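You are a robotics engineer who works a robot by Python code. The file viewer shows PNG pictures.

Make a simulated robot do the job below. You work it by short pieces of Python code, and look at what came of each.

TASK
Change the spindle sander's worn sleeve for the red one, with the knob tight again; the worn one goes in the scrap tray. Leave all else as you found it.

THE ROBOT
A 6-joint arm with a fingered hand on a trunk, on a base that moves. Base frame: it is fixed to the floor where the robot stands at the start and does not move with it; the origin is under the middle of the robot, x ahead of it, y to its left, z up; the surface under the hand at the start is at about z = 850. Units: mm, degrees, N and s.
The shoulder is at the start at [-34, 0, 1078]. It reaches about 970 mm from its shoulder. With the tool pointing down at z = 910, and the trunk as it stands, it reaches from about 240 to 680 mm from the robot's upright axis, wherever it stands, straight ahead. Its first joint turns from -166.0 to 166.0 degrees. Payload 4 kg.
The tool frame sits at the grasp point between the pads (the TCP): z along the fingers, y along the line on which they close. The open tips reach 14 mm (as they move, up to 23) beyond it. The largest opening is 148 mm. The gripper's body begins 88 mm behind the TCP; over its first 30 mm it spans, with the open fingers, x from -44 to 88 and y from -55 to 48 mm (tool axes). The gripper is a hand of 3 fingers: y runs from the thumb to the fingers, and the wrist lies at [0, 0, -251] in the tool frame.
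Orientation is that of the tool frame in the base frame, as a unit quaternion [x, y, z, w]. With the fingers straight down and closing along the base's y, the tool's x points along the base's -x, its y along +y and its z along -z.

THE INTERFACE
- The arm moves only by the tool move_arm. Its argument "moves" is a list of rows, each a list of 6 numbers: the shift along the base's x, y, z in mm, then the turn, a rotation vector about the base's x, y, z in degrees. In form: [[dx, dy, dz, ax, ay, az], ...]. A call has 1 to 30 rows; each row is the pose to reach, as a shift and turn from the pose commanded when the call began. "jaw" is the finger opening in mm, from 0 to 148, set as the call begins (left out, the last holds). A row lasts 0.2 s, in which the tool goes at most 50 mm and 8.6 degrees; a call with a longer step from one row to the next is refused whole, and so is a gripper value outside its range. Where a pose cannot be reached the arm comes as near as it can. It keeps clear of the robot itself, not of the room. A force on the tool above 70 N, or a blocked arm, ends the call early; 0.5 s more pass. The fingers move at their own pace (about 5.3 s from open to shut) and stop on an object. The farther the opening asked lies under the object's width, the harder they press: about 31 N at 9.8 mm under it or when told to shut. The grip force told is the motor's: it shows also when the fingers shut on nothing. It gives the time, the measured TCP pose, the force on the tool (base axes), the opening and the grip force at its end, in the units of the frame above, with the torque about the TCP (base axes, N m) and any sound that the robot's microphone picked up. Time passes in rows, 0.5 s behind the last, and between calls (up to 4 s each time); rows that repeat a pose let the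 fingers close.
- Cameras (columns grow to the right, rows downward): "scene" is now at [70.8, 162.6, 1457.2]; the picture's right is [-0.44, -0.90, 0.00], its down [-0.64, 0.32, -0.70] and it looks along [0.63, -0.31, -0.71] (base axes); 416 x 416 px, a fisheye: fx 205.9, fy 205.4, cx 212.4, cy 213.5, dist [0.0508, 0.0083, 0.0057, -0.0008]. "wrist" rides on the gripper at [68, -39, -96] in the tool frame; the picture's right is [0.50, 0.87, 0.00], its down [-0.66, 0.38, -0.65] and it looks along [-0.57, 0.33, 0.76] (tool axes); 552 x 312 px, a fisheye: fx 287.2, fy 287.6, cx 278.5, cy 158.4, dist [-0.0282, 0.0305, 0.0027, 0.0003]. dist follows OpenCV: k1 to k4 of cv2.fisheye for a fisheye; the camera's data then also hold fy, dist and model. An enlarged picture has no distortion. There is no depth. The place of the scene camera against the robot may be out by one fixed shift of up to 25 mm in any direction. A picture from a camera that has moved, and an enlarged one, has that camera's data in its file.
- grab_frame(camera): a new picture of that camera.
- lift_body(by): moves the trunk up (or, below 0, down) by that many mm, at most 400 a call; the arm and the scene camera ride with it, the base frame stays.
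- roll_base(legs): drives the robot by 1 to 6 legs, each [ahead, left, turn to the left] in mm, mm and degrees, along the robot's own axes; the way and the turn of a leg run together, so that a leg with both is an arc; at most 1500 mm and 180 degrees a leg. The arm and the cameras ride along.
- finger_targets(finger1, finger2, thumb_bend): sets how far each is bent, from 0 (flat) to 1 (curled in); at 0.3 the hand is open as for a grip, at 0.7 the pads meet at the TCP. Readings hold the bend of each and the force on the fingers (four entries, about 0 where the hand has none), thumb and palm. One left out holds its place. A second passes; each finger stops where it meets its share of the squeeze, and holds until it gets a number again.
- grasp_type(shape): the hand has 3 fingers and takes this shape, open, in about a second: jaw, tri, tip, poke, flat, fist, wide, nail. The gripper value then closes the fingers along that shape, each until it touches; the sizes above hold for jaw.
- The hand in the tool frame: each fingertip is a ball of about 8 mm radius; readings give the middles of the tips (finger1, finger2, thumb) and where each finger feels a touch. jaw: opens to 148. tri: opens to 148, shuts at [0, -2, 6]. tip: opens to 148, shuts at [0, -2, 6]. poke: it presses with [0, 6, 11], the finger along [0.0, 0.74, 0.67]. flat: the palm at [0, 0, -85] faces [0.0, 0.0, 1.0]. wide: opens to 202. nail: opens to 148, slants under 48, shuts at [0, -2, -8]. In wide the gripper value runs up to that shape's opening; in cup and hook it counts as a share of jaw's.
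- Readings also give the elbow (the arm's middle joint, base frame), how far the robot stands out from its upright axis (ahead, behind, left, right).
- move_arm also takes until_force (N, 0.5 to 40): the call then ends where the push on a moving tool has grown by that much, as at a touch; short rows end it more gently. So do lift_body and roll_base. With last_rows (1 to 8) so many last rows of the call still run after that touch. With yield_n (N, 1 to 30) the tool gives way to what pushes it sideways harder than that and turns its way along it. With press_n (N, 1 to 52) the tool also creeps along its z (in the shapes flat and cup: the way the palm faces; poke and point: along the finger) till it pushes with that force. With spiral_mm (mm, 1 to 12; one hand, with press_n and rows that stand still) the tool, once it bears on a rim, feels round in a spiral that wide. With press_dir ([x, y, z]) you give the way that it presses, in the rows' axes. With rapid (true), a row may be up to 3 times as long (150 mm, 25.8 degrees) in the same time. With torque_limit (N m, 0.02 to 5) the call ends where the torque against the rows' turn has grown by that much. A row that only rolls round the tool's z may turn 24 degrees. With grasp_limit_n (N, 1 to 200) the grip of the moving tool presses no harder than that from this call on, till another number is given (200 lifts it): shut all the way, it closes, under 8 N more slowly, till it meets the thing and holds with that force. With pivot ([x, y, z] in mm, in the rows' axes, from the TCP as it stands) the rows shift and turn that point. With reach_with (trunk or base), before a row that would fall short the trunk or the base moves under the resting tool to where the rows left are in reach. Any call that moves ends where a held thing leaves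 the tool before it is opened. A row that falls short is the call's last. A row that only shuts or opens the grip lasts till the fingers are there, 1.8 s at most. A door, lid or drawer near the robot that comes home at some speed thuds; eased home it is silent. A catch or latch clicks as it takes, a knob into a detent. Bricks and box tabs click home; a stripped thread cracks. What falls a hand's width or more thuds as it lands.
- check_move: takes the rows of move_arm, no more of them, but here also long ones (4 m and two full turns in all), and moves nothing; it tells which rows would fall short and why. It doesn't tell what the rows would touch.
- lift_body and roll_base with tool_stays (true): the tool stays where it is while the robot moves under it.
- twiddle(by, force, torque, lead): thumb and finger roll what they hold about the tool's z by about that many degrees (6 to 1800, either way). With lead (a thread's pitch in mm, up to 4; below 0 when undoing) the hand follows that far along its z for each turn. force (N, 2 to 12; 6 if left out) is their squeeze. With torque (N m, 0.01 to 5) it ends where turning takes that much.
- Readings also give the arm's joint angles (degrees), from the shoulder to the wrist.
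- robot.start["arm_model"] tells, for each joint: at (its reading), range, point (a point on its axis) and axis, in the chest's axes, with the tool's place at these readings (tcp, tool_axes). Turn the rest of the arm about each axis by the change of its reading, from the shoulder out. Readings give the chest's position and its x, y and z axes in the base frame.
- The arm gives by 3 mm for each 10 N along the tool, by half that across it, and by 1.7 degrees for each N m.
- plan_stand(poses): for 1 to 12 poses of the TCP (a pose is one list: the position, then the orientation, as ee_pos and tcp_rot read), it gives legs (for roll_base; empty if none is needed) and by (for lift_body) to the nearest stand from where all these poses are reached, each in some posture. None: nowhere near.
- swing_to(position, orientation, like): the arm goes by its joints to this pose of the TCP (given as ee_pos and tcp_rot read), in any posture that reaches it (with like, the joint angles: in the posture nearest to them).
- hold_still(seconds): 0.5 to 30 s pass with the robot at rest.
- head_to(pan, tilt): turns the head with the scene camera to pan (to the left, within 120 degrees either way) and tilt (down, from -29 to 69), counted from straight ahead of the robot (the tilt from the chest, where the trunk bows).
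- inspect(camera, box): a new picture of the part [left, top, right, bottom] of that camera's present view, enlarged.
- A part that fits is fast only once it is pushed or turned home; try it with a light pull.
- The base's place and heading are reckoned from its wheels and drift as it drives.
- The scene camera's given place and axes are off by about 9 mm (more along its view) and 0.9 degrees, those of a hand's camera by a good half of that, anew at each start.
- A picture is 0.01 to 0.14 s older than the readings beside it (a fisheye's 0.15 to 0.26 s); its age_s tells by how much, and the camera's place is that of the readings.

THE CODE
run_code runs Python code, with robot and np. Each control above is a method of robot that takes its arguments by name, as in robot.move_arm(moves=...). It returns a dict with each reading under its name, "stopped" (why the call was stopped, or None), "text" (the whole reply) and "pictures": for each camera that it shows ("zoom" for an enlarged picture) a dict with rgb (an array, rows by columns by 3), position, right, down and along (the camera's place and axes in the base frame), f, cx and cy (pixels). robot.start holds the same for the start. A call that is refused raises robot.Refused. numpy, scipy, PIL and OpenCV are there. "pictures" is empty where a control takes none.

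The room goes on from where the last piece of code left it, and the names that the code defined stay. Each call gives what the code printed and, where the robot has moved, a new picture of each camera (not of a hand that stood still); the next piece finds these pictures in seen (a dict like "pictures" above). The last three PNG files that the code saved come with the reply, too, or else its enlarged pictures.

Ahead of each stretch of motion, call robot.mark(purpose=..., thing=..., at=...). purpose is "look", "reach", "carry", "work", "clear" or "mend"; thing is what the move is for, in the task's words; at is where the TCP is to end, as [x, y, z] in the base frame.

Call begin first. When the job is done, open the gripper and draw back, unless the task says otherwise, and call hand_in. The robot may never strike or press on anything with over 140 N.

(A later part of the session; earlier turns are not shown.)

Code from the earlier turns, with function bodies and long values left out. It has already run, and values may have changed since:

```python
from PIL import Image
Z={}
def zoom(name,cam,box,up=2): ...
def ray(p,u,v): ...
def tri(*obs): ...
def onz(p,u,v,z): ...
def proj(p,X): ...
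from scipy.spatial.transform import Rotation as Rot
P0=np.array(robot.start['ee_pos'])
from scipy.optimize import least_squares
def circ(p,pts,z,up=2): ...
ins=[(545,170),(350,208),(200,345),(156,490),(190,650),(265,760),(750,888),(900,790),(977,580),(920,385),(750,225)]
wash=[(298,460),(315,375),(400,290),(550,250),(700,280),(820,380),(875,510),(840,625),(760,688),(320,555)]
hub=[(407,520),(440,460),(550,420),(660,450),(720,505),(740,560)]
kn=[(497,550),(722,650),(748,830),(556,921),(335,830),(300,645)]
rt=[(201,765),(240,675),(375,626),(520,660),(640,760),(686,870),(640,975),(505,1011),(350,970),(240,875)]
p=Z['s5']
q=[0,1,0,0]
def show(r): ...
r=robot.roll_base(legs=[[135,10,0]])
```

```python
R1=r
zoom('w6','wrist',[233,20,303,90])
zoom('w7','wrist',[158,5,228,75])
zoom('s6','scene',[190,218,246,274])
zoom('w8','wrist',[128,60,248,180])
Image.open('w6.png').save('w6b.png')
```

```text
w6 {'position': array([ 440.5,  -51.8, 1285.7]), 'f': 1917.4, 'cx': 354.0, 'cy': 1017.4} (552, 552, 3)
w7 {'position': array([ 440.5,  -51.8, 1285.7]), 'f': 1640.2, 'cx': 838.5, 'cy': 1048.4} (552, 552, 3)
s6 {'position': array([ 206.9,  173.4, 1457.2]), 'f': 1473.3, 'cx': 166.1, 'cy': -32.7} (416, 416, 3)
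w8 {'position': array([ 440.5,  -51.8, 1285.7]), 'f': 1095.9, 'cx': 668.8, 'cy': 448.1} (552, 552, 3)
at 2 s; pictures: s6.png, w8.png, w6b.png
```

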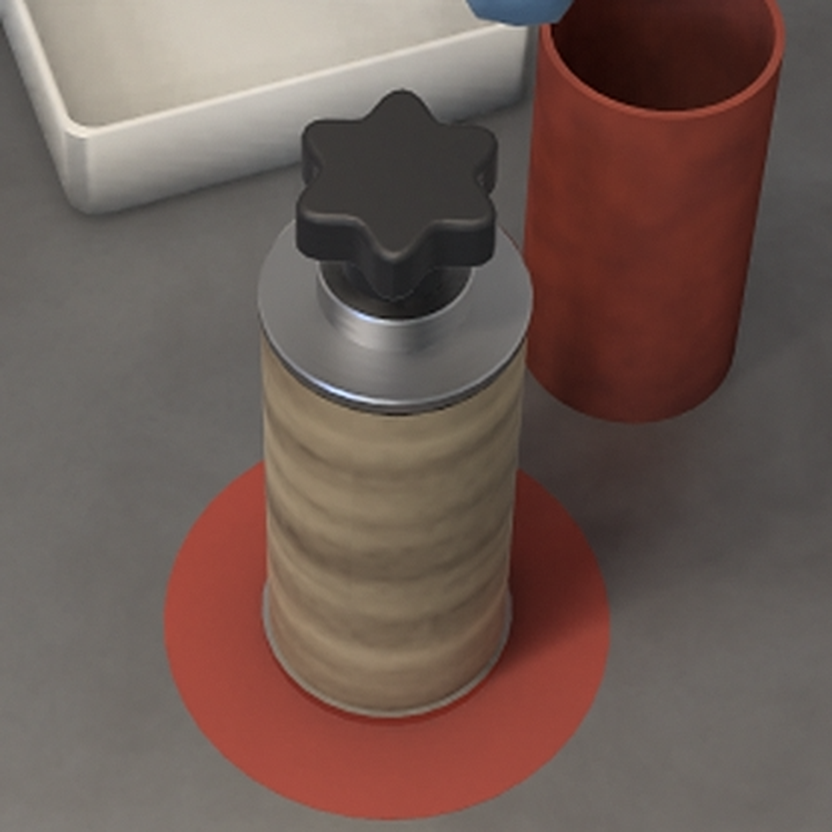

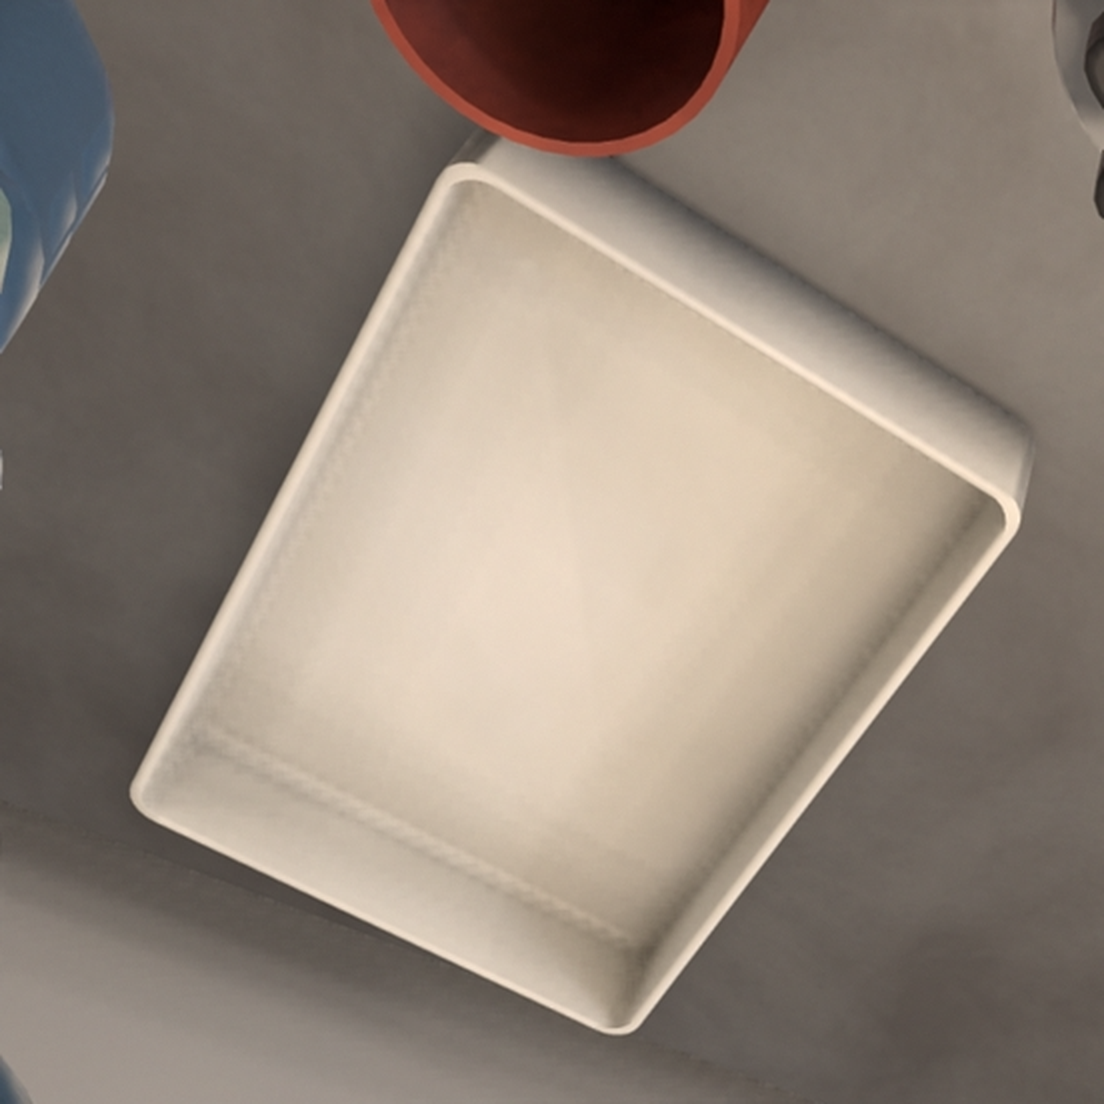

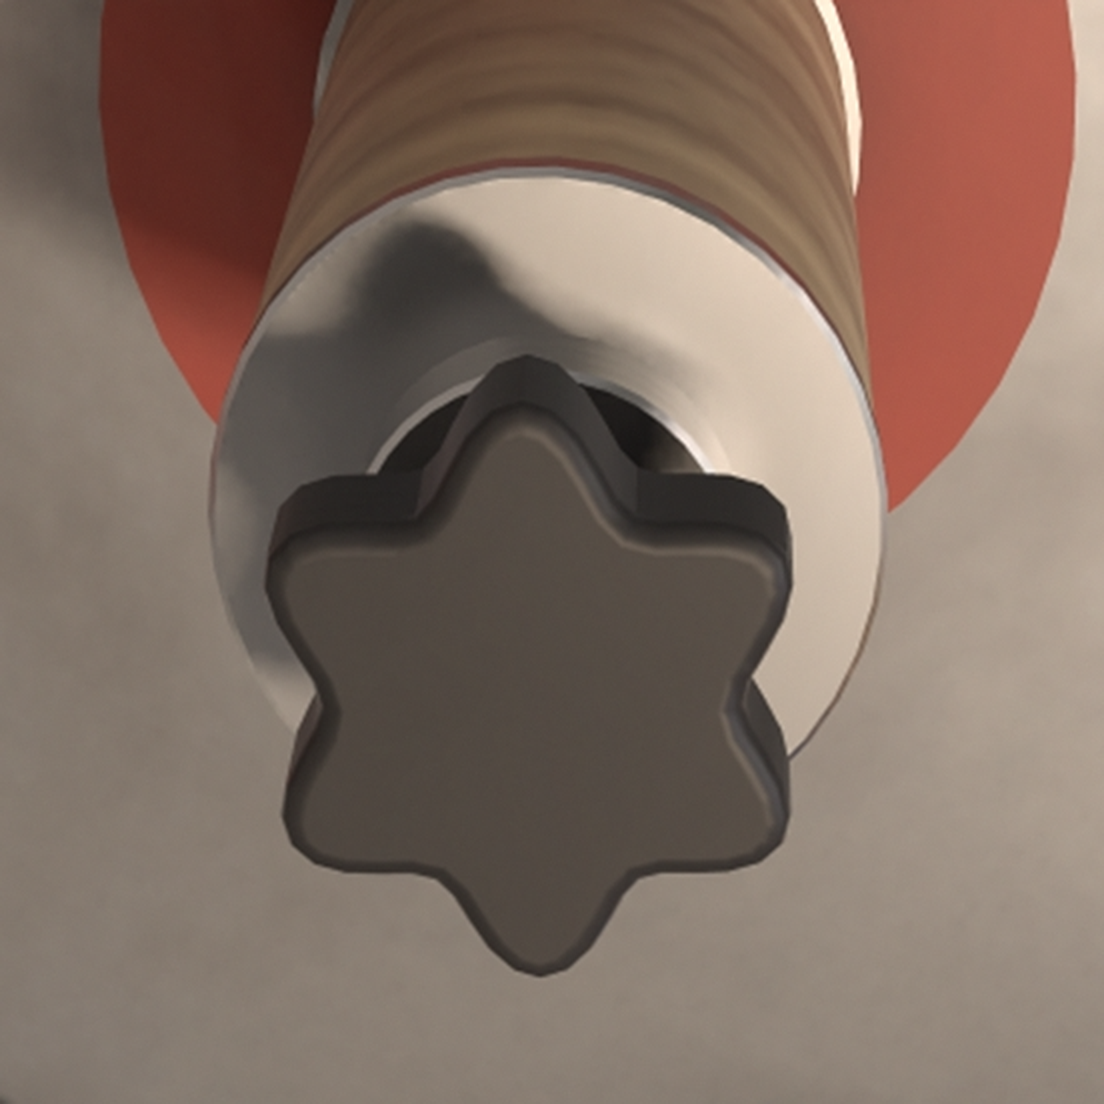

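View /workdir/runs/start0/w7.png

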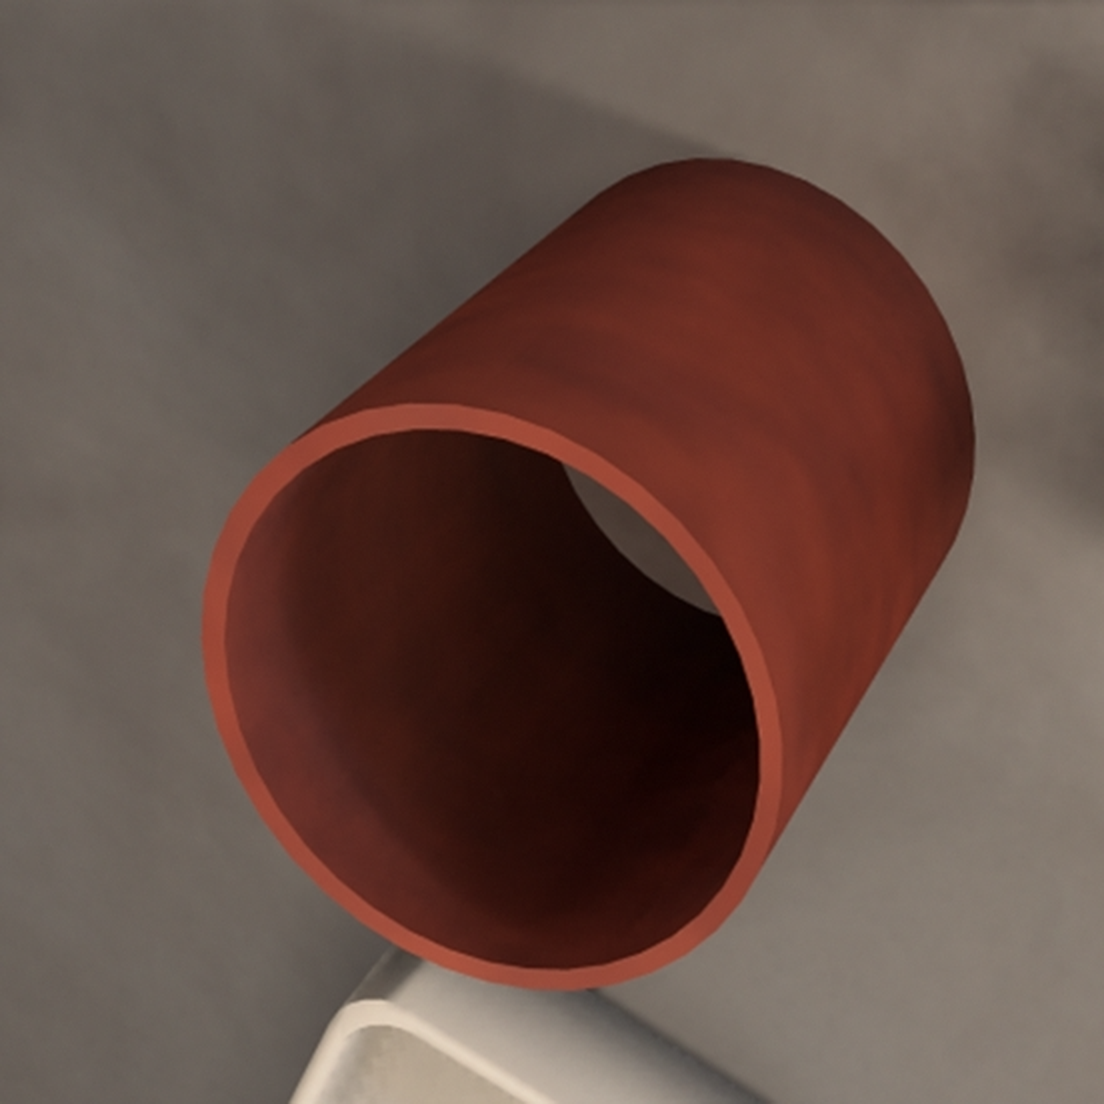

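```python
kn6=[(525,402),(780,555),(780,845),(540,975),(292,845),(272,555)]
for z in (995,1000,1005,1010): print('knob',z,circ(Z['w6'],kn6,z),circ(Z['w2'],kn,z))
print([onz(Z['w6'],u/2,v/2,1004) for u,v in kn6])
w6=[(209,500),(245,350),(380,215),(540,175),(700,213),(830,330),(886,520),(860,660),(792,757),(295,728),(235,630)]
for z in (955,960,965,970): print('washer',z,circ(Z['w6'],w6,z),circ(Z['w2'],wash,z))
rt7=[(202,630),(235,505),(310,430),(430,403),(570,440),(700,555),(775,720),(765,860),(690,955),(560,989),(400,946),(260,810)]
for z in (950,955,960,965): print('red',z,circ(Z['w7'],rt7,z),circ(Z['w4'],rt,z))
for z in (840,845,850): print('redb',z,circ(Z['w7'],[(610,190),(710,158),(820,188),(920,285),(974,430),(955,530)],z))
print('tray',[onz(Z['w8'],u/2,v/2,880) for u,v in [(1028,505),(628,1045),(122,803),(455,152)]])
```

```text
knob 995 (array([547.6,  -5.4,  22.3]), 0.15) (array([553.9,  -5.2,  22.1]), 0.14)
knob 1000 (array([545.8,  -6.2,  22. ]), 0.15) (array([549.6,  -6.2,  21.7]), 0.14)
knob 1005 (array([544. ,  -7. ,  21.6]), 0.15) (array([545.4,  -7.2,  21.3]), 0.14)
knob 1010 (array([542.1,  -7.8,  21.2]), 0.14) (array([541.1,  -8.2,  21. ]), 0.13)
[array([ 525.4,  -17.5, 1004. ]), array([ 525.6,    3.7, 1004. ]), array([ 544.5,   14.9, 1004. ]), array([ 563. ,    4.1, 1004. ]), array([ 563.2,  -17.4, 1004. ]), array([ 544.1,  -28.4, 1004. ])]
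washer 955 (array([548.6,  -4.7,  28.7]), 0.25) (array([555.3,  -4.5,  28.7]), 0.65)
washer 960 (array([547. ,  -5.4,  28.3]), 0.25) (array([551.5,  -5.4,  28.2]), 0.64)
washer 965 (array([545.4,  -6.1,  27.8]), 0.24) (array([547.8,  -6.3,  27.8]), 0.63)
washer 970 (array([543.7,  -6.8,  27.4]), 0.24) (array([544. ,  -7.2,  27.4]), 0.62)
red 950 (array([593.8, -98.3,  28. ]), 0.45) (array([598.8, -98. ,  27.9]), 0.51)
red 955 (array([591.5, -97.7,  27.5]), 0.44) (array([594.4, -97.5,  27.5]), 0.5)
red 960 (array([589.2, -97. ,  27.1]), 0.44) (array([590. , -96.9,  27.1]), 0.5)
red 965 (array([586.9, -96.3,  26.7]), 0.43) (array([585.6, -96.4,  26.7]), 0.49)
redb 840 (array([592. , -96.9,  27.2]), 0.33)
redb 845 (array([590.3, -96.4,  26.9]), 0.33)
redb 850 (array([588.6, -95.9,  26.6]), 0.33)
tray [array([682.4,  12.7, 880. ]), array([881.3,  -9.5, 880. ]), array([ 863.2, -138.4,  880. ]), array([ 667. , -113.4,  880. ])]
at 2 s; pictures: none, as the robot has not moved
```

```python
CMD=np.array([509.,-13.,1189.,0.])   # x,y,z,yaw as commanded
LOG=[]
def yaw_of(r):
    M=Rot.from_quat(r['tcp_rot']).as_matrix(); y=M[:,1]
    return np.degrees(np.arctan2(-y[0],y[1]))
def rows_abs(P): return [[float(p[0]-CMD[0]),float(p[1]-CMD[1]),float(p[2]-CMD[2]),0,0,float(p[3]-CMD[3])] for p in P]
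def run(P,quiet=False,**kw):
    global CMD
    r=robot.move_arm(moves=rows_abs(P),**kw)
    if r['stopped'] or 'press_n' in kw or 'yield_n' in kw:
        y=yaw_of(r); ref=np.array([p[3] for p in P]+[CMD[3]])
        c=[y+360*k for k in (-2,-1,0,1)]; y=min(c,key=lambda a:np.abs(ref-a).min())
        CMD=np.array(list(r['ee_pos'])+[y]); sync=True
    else: CMD=np.array(P[-1],float); sync=False
    LOG.append((CMD.copy(),r,sync))
    if not quiet: show(r); print('   CMD',CMD.round(1),'read-cmd',(np.array(r['ee_pos'])-CMD[:3]).round(1),'yaw',round(yaw_of(r),1))
    return r
def ease(n,a=0.2):
    t=np.linspace(0,1,n+1)[1:]; v=1/(1-a)
    return np.where(t<a,v*t*t/(2*a),np.where(t>1-a,1-v*(1-t)**2/(2*a),v*(t-a/2)))
def line(T,n,a=0.2):
    T=np.array(T,float); return [CMD+(T-CMD)*s for s in ease(n,a)]
P=line([543.5,-7,1050,-210],29,0.12)
print(robot.check_move(moves=rows_abs(P))['text'])
robot.mark(purpose='reach',thing='knob',at=[543.5,-7,1050])
r=run(P,jaw=62)
```

```text
every row is in reach
fingertips at the last pose, as now bent (base frame): [[586.0, -77.0, 1044.0], [463.0, -6.0, 1044.0], [585.0, 65.0, 1044.0]]
{'stopped': None, 'time_s': 8.1, 'ee_pos': [546.5, -5.8, 1049.2], 'tcp_rot': [0.967, -0.256, 0.0, 0.001], 'ft_force': [0.1, 0.0, -0.4], 'torque': [-0.01, 0.03, -0.02], 'finger_gap': 62.5, 'grasp_force': 0.1, 'finger forces': [0.0, 0.0, 0.0, 0.0, 0.1, 0.1], 'fingertips': [[34.2, 18.7, 5.8], [-33.5, 18.7, 5.9], [-0.1, -38.1, 6.0]], 'joint angles': [2.5, 3.6, 0.0, 105.7, 0.4, 61.2, 117.2]}
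   EXTRA {"joints allow a turn about the tool's z of": [50.0, -290.0]}
   CMD [ 543.5   -7.  1050.  -210. ] read-cmd [ 3.   1.2 -0.8] yaw 150.3
at 8 s; pictures: scene, wrist
```

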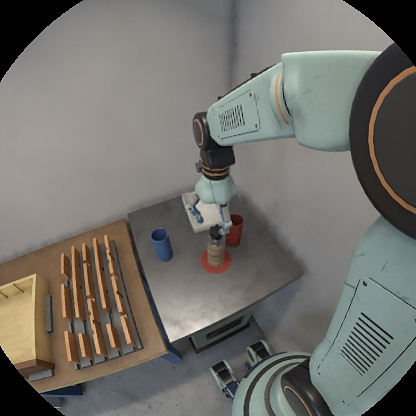

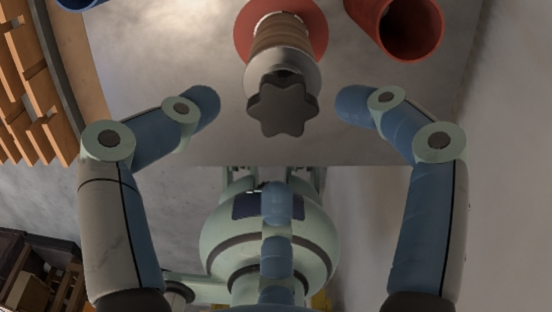

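```python
R2=r
zoom('w9','wrist',[228,35,338,145])
zoom('w10','wrist',[365,0,455,80])
zoom('s7','scene',[180,185,255,260])
print(r['text'])
```

```text
w9 {'position': array([ 625. ,   -4.7, 1144.9]), 'f': 1311.8, 'cx': 252.7, 'cy': 613.3} (552, 552, 3)
w10 {'position': array([ 625. ,   -4.7, 1144.9]), 'f': 1122.0, 'cx': -359.6, 'cy': 846.8} (552, 552, 3)
s7 {'position': array([ 207.7,  173.6, 1457.2]), 'f': 1113.8, 'cx': 178.9, 'cy': 157.1} (416, 416, 3)
time_s: 8.1
ee_pos: [546.5, -5.8, 1049.2]
tcp_rot: [0.967, -0.256, 0.0, 0.001]
ft_force: [0.1, 0.0, -0.4]
torque: [-0.01, 0.03, -0.02]
finger_gap: 62.5
grasp_force: 0.1
shape: jaw
bend: [0.53, 0.53, 0.53]
finger forces: [0.0, 0.0, 0.0, 0.0, 0.1, 0.1]
fingertips: [[34.2, 18.7, 5.8], [-33.5, 18.7, 5.9], [-0.1, -38.1, 6.0]]
joint angles: [2.5, 3.6, 0.0, 105.7, 0.4, 61.2, 117.2]
elbow: [227.7, 7.0, 1436.7]
joints allow a turn about the tool's z of: [50.0, -290.0]
trunk travel left (down, up): [-230.0, 87.0]
robot x, y, heading: [133.4, 14.2, 0.2]
stands out: [517.0, 301.0, 359.0, 260.0]
chest position: [74.6, 10.7, 1082.8]
chest axes: [[0.9861, 0.0024, -0.1661], [-0.0024, 1.0, 0.0], [0.1661, 0.0004, 0.9861]]
head pan, tilt: [-26.2, 45.6]
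at 8 s; pictures: w9.png, w10.png, s7.png
```

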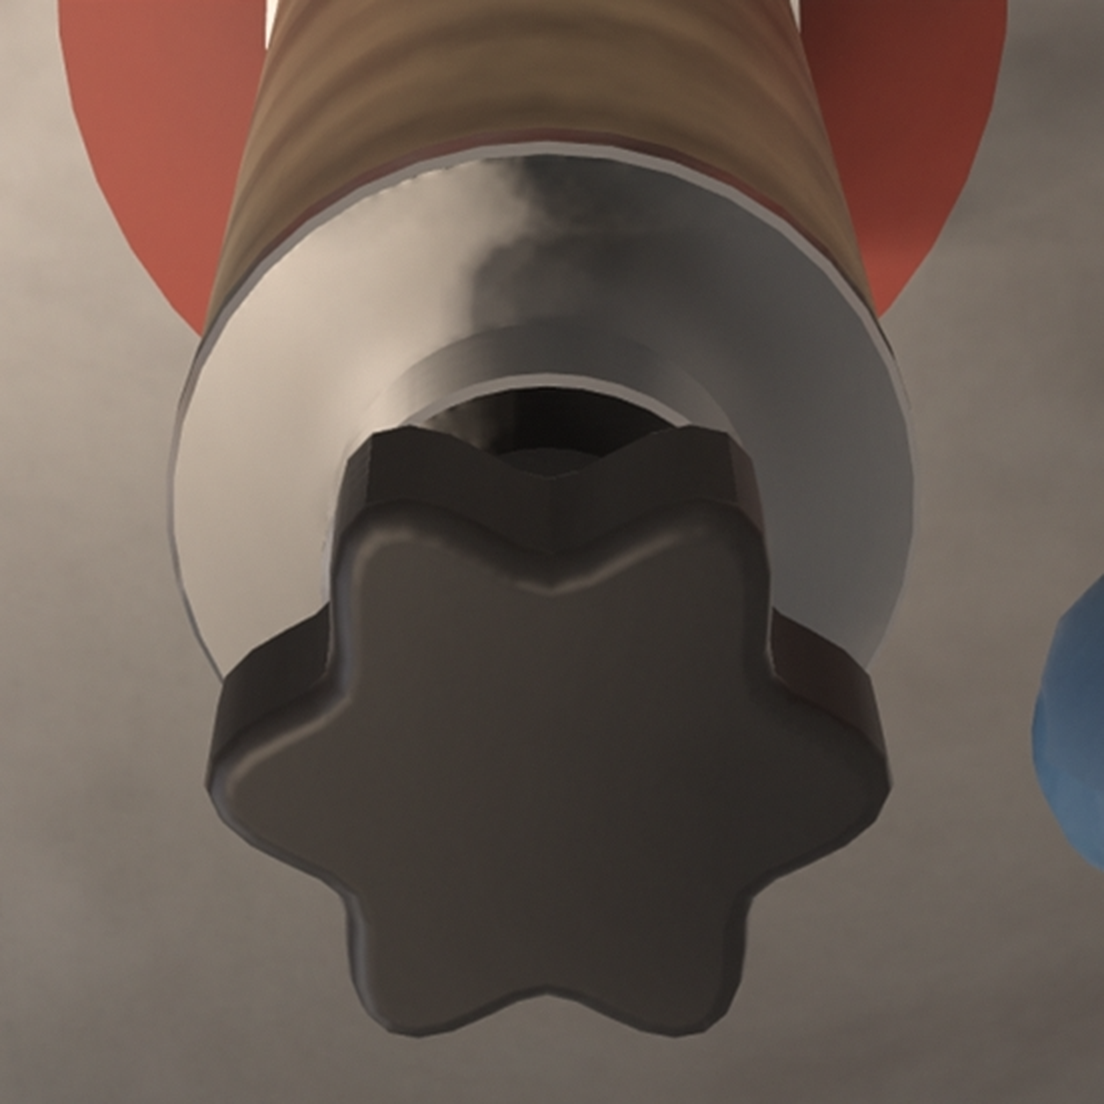

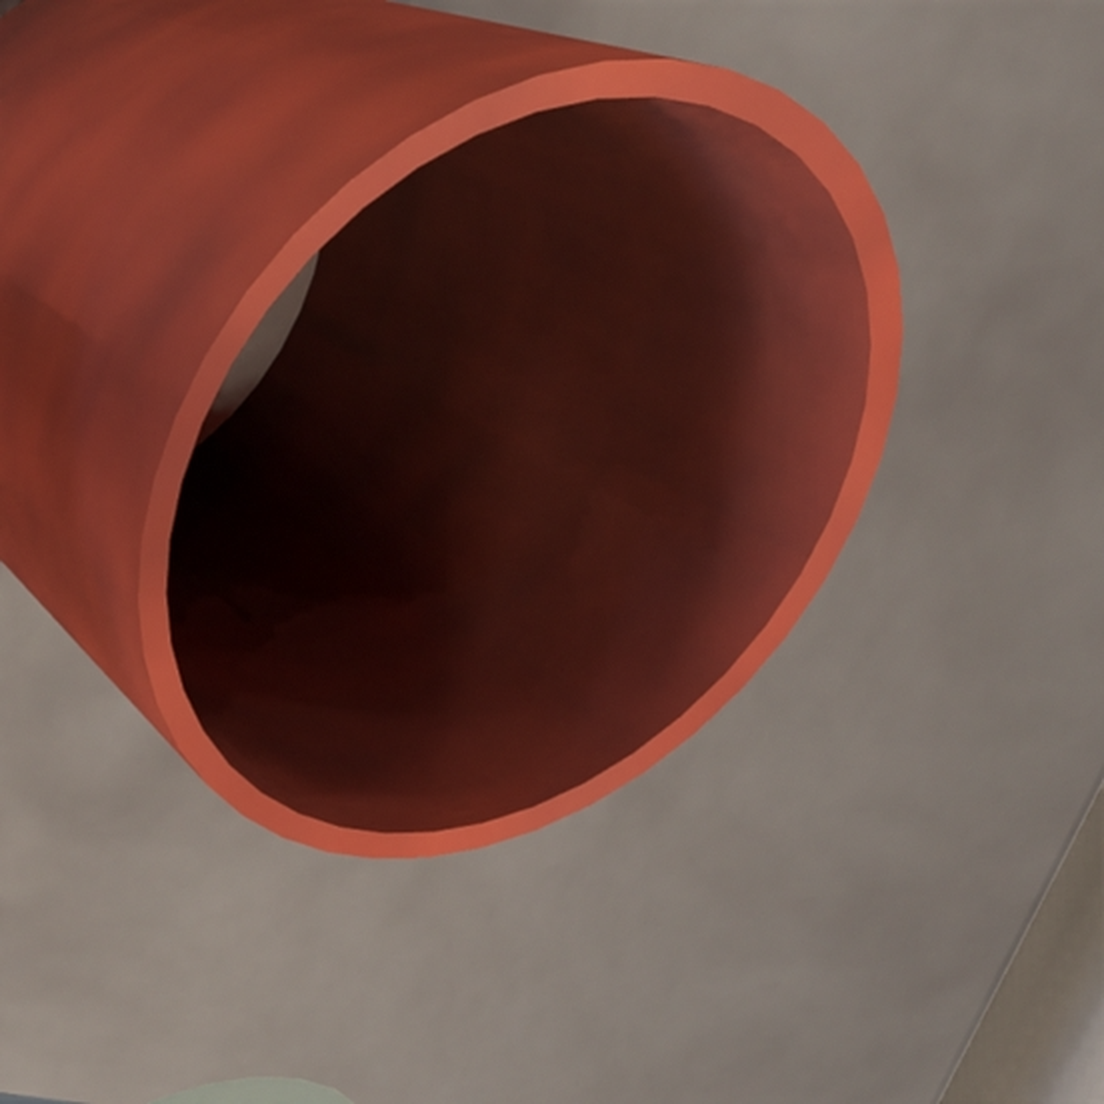

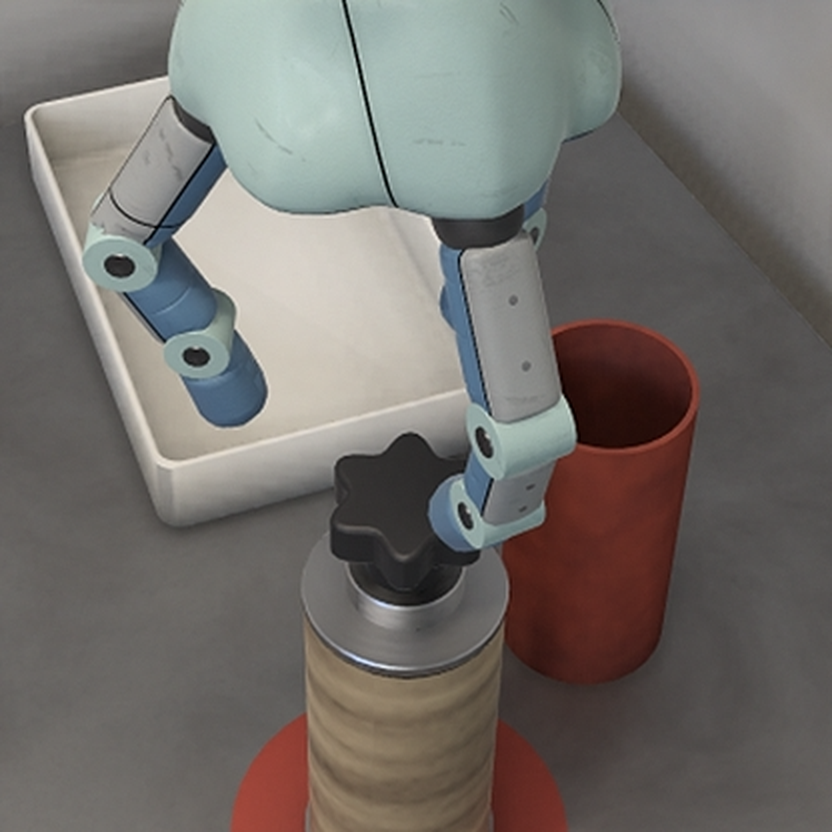

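```python
kn9=[(368,508),(735,508),(889,782),(700,1032),(393,1032),(208,782)]
w9=[(167,490),(195,360),(290,232),(410,167),(545,142),(690,168),(810,243),(895,365),(915,490),(900,590),(868,668),(222,680),(183,595)]
rt10=[(140,600),(160,440),(240,300),(370,165),(520,82),(660,59),(790,100),(875,195),(902,320),(870,490),(770,660),(620,790),(400,857),(250,820),(165,725)]
ins9=[(59,15),(80,150),(140,268),(198,335),(882,315),(950,215),(990,115),(1006,15)]
ins6=[(101,20),(103,170),(140,305),(218,425),(892,510),(1000,385),(1060,230),(1076,80)]
for z in (1000,1005,1010): print('knob',z,circ(Z['w9'],kn9,z),circ(Z['w6'],kn6,z))
for z in (960,965,970): print('washer',z,circ(Z['w9'],w9,z),circ(Z['w6'],w6,z))
for z in (955,960,965): print('red',z,circ(Z['w10'],rt10,z),circ(Z['w7'],rt7,z))
def corr(p,m,d=np.zeros(6)):
    C=np.stack([p['right'],p['down'],p['along']],1)
    C2=Rot.from_rotvec(np.radians(d[3:6])).as_matrix()@C@Rot.from_rotvec(np.radians(m[3:6])).as_matrix()
    q=dict(p);q['position']=p['position']+C@m[:3]+d[:3];q['right'],q['down'],q['along']=C2.T;return q
def cres(p,pts,c,z,rad,up=2):
    out=[]
    for u,v in pts:
        o,d=ray(p,(u+.5)/up-.5,(v+.5)/up-.5);X=o+d*(z-o[2])/d[2];out.append(np.linalg.norm(X[:2]-c)-rad)
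    return np.array(out)
OBS=[(0,'w2',kn,'k'),(0,'w2',wash,'w'),(0,'w3',ins,'i'),(0,'w4',rt,'r'),(0,'w4',[(560,228),(610,198),(670,190),(760,212),(850,275),(900,355),(908,420)],'b'),
     (1,'w6',kn6,'k'),(1,'w6',w6,'w'),(1,'w6',ins6,'i'),(1,'w7',rt7,'r'),(1,'w7',[(610,190),(710,158),(820,188),(920,285),(974,430),(955,530)],'b'),
     (2,'w9',kn9,'k'),(2,'w9',w9,'w'),(2,'w9',ins9,'i'),(2,'w10',rt10,'r')]
def res(x):
    m=x[:6];D=x[6:24].reshape(3,6);ax=x[24:26];rc=x[26:28];zk,rk,zw,rw,zt,ri,zr,rr=x[28:36]
    G={'k':(ax,zk,rk),'w':(ax,zw,rw),'i':(ax,zt+.3,ri),'r':(rc,zr,rr),'b':(rc,zt,rr)}
    o=[cres(corr(Z[n],m,D[i]),pts,*G[g])/0.3 for i,n,pts,g in OBS]
    o+= [m[:3]/3,m[3:]/0.4,D[0]/[3,3,.7,.1,.1,.3],D[1]/[.7,.7,.7,.1,.1,.1],D[2]/[.7,.7,.7,.1,.1,.1]]
    return np.concatenate(o)
x0=np.r_[np.zeros(24),544,-7,589,-97,1005,21.5,968,27.5,850,51,962,27]
s=least_squares(res,x0);sd=np.sqrt(np.diag(np.linalg.inv(s.jac.T@s.jac)))
np.set_printoptions(suppress=True,linewidth=150)
print(s.cost,s.x[:6].round(2),sd[:6].round(2));print(s.x[6:24].reshape(3,6).round(2));print(s.x[24:].round(1));print(sd[24:].round(1))
MNT=s.x[:6]
```

```text
knob 1000 (array([536.3,  -8.2,  21.9]), 0.21) (array([545.8,  -6.2,  22. ]), 0.15)
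knob 1005 (array([539.4,  -8.1,  21.2]), 0.21) (array([544. ,  -7. ,  21.6]), 0.15)
knob 1010 (array([542.5,  -8. ,  20.4]), 0.2) (array([542.1,  -7.8,  21.2]), 0.14)
washer 960 (array([534.9,  -8.3,  28.3]), 0.19) (array([547. ,  -5.4,  28.3]), 0.25)
washer 965 (array([537.4,  -8.2,  27.6]), 0.19) (array([545.4,  -6.1,  27.8]), 0.24)
washer 970 (array([539.8,  -8.1,  26.8]), 0.18) (array([543.7,  -6.8,  27.4]), 0.24)
red 955 (array([581.8, -99.4,  27.6]), 0.46) (array([591.5, -97.7,  27.5]), 0.44)
red 960 (array([582.9, -97. ,  26.8]), 0.45) (array([589.2, -97. ,  27.1]), 0.44)
red 965 (array([584. , -94.5,  26.1]), 0.43) (array([586.9, -96.3,  26.7]), 0.43)
33.93202159019076 [ 0.97 -2.12 -1.83  0.45 -0.11 -0.18] [0.86 2.1  2.35 0.11 0.25 0.29]
[[-4.03  0.68  0.09 -0.02 -0.1  -0.15]
 [ 0.14 -0.03 -0.62  0.03  0.06  0.  ]
 [ 0.08 -0.01  0.53  0.   -0.07  0.02]]
[ 540.8   -8.7  586.5 -100.2 1000.1   21.7  962.7   27.9  840.3   52.1  954.2   27.5]
[0.6 0.6 1.  0.9 3.4 0.2 3.5 0.2 3.9 0.3 3.5 0.2]
at 8 s; pictures: none, as the robot has not moved
```

```python
from PIL import ImageDraw
def tips_base(r):
    M=Rot.from_quat(r['tcp_rot']).as_matrix();return np.array(r['ee_pos'])+np.array(r['fingertips'])@M.T
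def overlay_tips(name,r,ms,up=2):
    im=Image.open(name+'.png').convert('RGB');d=ImageDraw.Draw(im)
    for m,col in ms:
        p=corr(Z[name],m)
        for T in tips_base(r):
            v=T-p['position'];v/=np.linalg.norm(v);a=np.cross(v,[0,0,1.]);a/=np.linalg.norm(a);b=np.cross(v,a)
            t=np.linspace(0,2*np.pi,60);uv=(proj(p,T+8*(np.outer(np.cos(t),a)+np.outer(np.sin(t),b)))+.5)*up-.5
            d.line([tuple(x) for x in uv],fill=col,width=1)
    im.save(name+'o.png')
zoom('w11','wrist',[165,50,395,250])
overlay_tips('w11',r,[(np.zeros(6),'yellow'),(MNT,'red')])
```

```text
w11 {'position': array([ 625. ,   -4.7, 1144.9]), 'f': 613.9, 'cx': 271.6, 'cy': 297.8} (552, 552, 3)
at 8 s; pictures: w11.png, w11o.png
```

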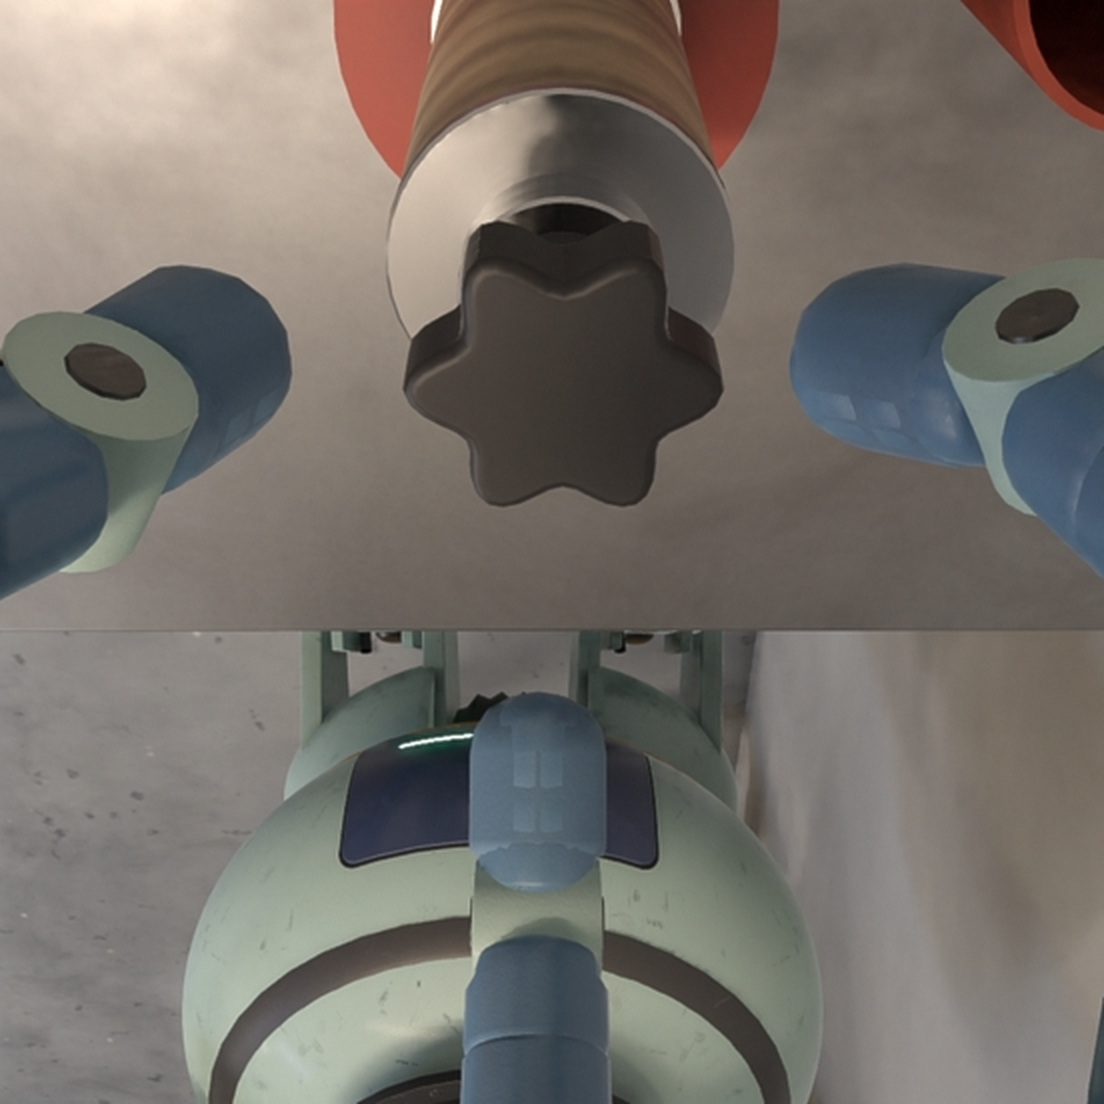

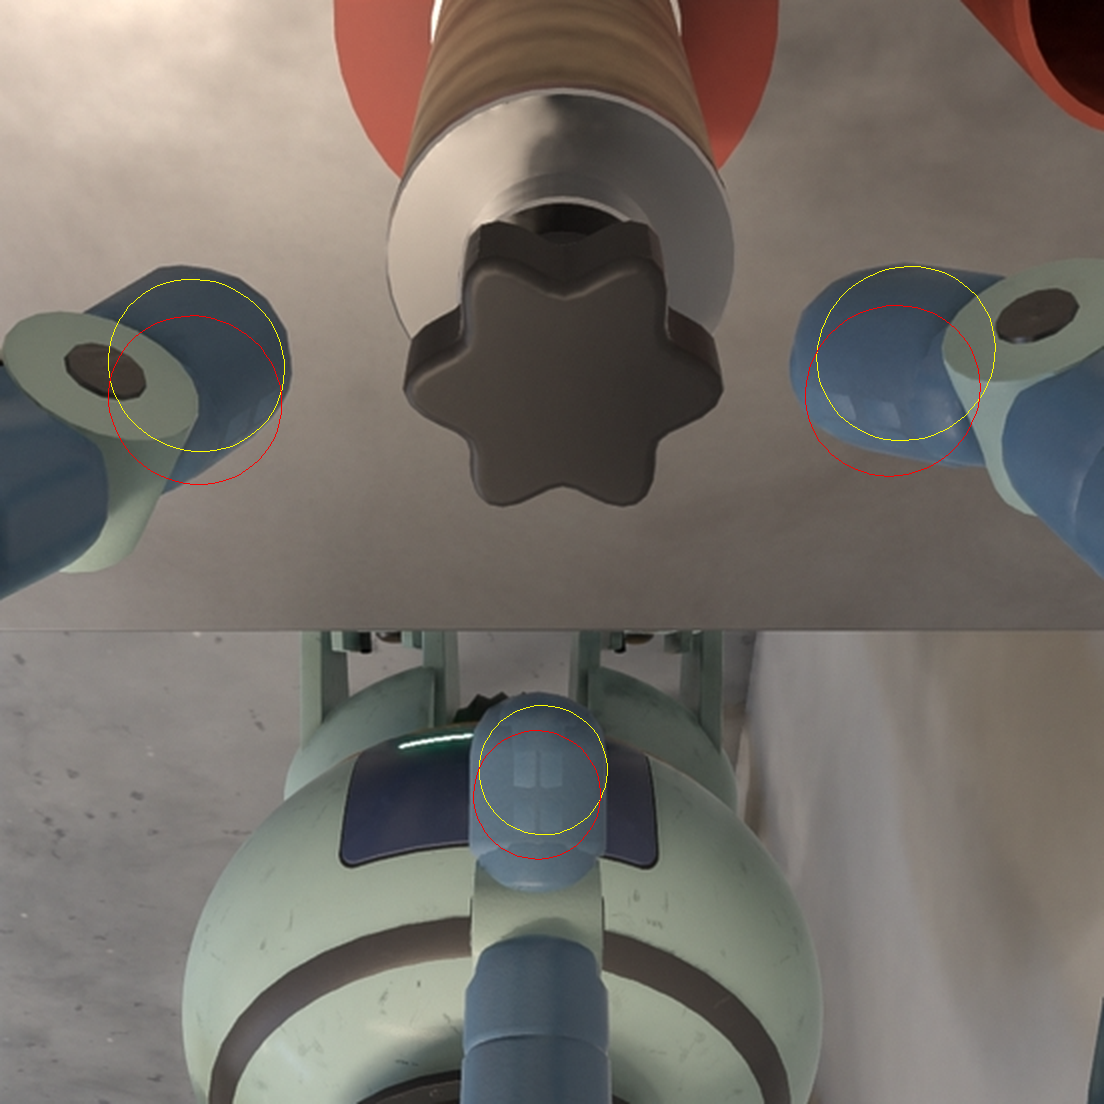

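```python
TT=tips_base(R2); print(proj(Z['w11'],TT)*2)
# tips expressed against the camera pose of that picture
M2=Rot.from_quat(R2['tcp_rot']).as_matrix()
print('cam in tool',(Z['w11']['position']-np.array(R2['ee_pos']))@M2)
tipuv=[(888,357),(539,765),(199,359)]
def res2(x):
    p=corr(Z['w11'],x[:6]);uv=(proj(p,TT)+.5)*2-.5
    return np.r_[res(x),((uv-np.array(tipuv))/7).ravel()]
s=least_squares(res2,x0);sd=np.sqrt(np.diag(np.linalg.inv(s.jac.T@s.jac)))
print(s.cost,s.x[:6].round(2),sd[:6].round(2));print(s.x[6:24].reshape(3,6).round(2));print(s.x[24:].round(1));print(sd[24:].round(1),s.fun[-6:].round(1))
MNT=s.x[:6]
p=corr(Z['w9'],MNT,s.x[18:24]);ax=s.x[24:26]
def z_at_radius(p,u,v,ax,rad):
    o,d=ray(p,u/2,v/2);a=d[:2]@d[:2];b=2*(o[:2]-ax)@d[:2];c=(o[:2]-ax)@(o[:2]-ax)-rad**2
    t=(-b-np.sqrt(b*b-4*a*c))/(2*a);return round(o[2]+t*d[2],1)
print('lobe bottom',z_at_radius(p,373,435,ax,21.7),'lobe top',z_at_radius(p,368,508,ax,21.7),'hub top',z_at_radius(p,545,374,ax,15.6),'hub foot',z_at_radius(p,545,322,ax,15.6),'washer under',z_at_radius(p,545,128,ax,27.9))
print('valley',[np.linalg.norm(onz(p,u/2,v/2,s.x[28])[:2]-ax).round(1) for u,v in [(548,995),(345,897),(752,897)]])
```

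```text
[[903.87826372 354.23409804]
 [542.58377598 769.25622346]
 [197.59125377 365.94057868]]
cam in tool [ 67.72197904 -39.61229011 -95.74210164]
37.055668211614815 [ 0.87  1.63 -3.92  0.49 -0.07 -0.21] [0.61 0.51 1.07 0.11 0.22 0.25]
[[-3.45  0.48 -0.08 -0.01 -0.09 -0.15]
 [-0.28 -0.15 -0.99  0.02  0.08 -0.  ]
 [ 0.47  0.12  1.07  0.01 -0.08  0.02]]
[ 540.5   -8.5  586.   -99.2 1005.8   21.6  968.6   27.6  846.9   51.7  960.2   27.3]
[0.6 0.6 0.8 0.8 1.3 0.1 1.4 0.2 2.  0.3 1.5 0.2] [-0.4  0.1 -0.3 -0.2  0.6  1.1]
lobe bottom 995.6 lobe top 1006.0 hub top 978.3 hub foot 969.2 washer under 966.6
valley [np.float64(15.9), np.float64(15.4), np.float64(15.8)]
at 8 s; pictures: none, as the robot has not moved
```

```python
robot.mark(purpose='reach',thing='knob',at=[540.5,-8.5,1006])
r=run(line([537.3,-9.8,1006.5,-210],5),jaw=50)
zoom('w12','wrist',[190,75,370,255]);overlay_tips('w12',r,[(MNT,'yellow')])
zoom('s8','scene',[190,205,245,260])
R3=r
```

```text
{'stopped': None, 'time_s': 9.5, 'ee_pos': [538.9, -8.3, 1005.4], 'tcp_rot': [0.967, -0.255, 0.0, 0.001], 'ft_force': [1.1, 0.5, 0.4], 'torque': [0.02, -0.03, -0.01], 'finger_gap': 50.2, 'grasp_force': 0.1, 'finger forces': [0.0, 0.0, 0.0, 0.0, 0.0, 0.0], 'fingertips': [[28.8, 17.2, 5.9], [-27.5, 17.0, 6.6], [0.1, -33.0, 6.0]], 'joint angles': [2.9, 5.4, 0.0, 111.2, 0.5, 53.9, 116.6]}
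   EXTRA {"joints allow a turn about the tool's z of": [50.0, -290.0]}
   CMD [ 537.3   -9.8 1006.5 -210. ] read-cmd [ 1.6  1.5 -1.1] yaw 150.5
w12 {'position': array([ 615.6,   -8.7, 1100.4]), 'f': 813.0, 'cx': 270.9, 'cy': 254.2} (552, 552, 3)
s8 {'position': array([ 207.7,  173.6, 1457.2]), 'f': 1524.8, 'cx': 168.7, 'cy': 63.3} (416, 416, 3)
at 9 s; pictures: scene, wrist, w12.png, w12o.png, s8.png
```

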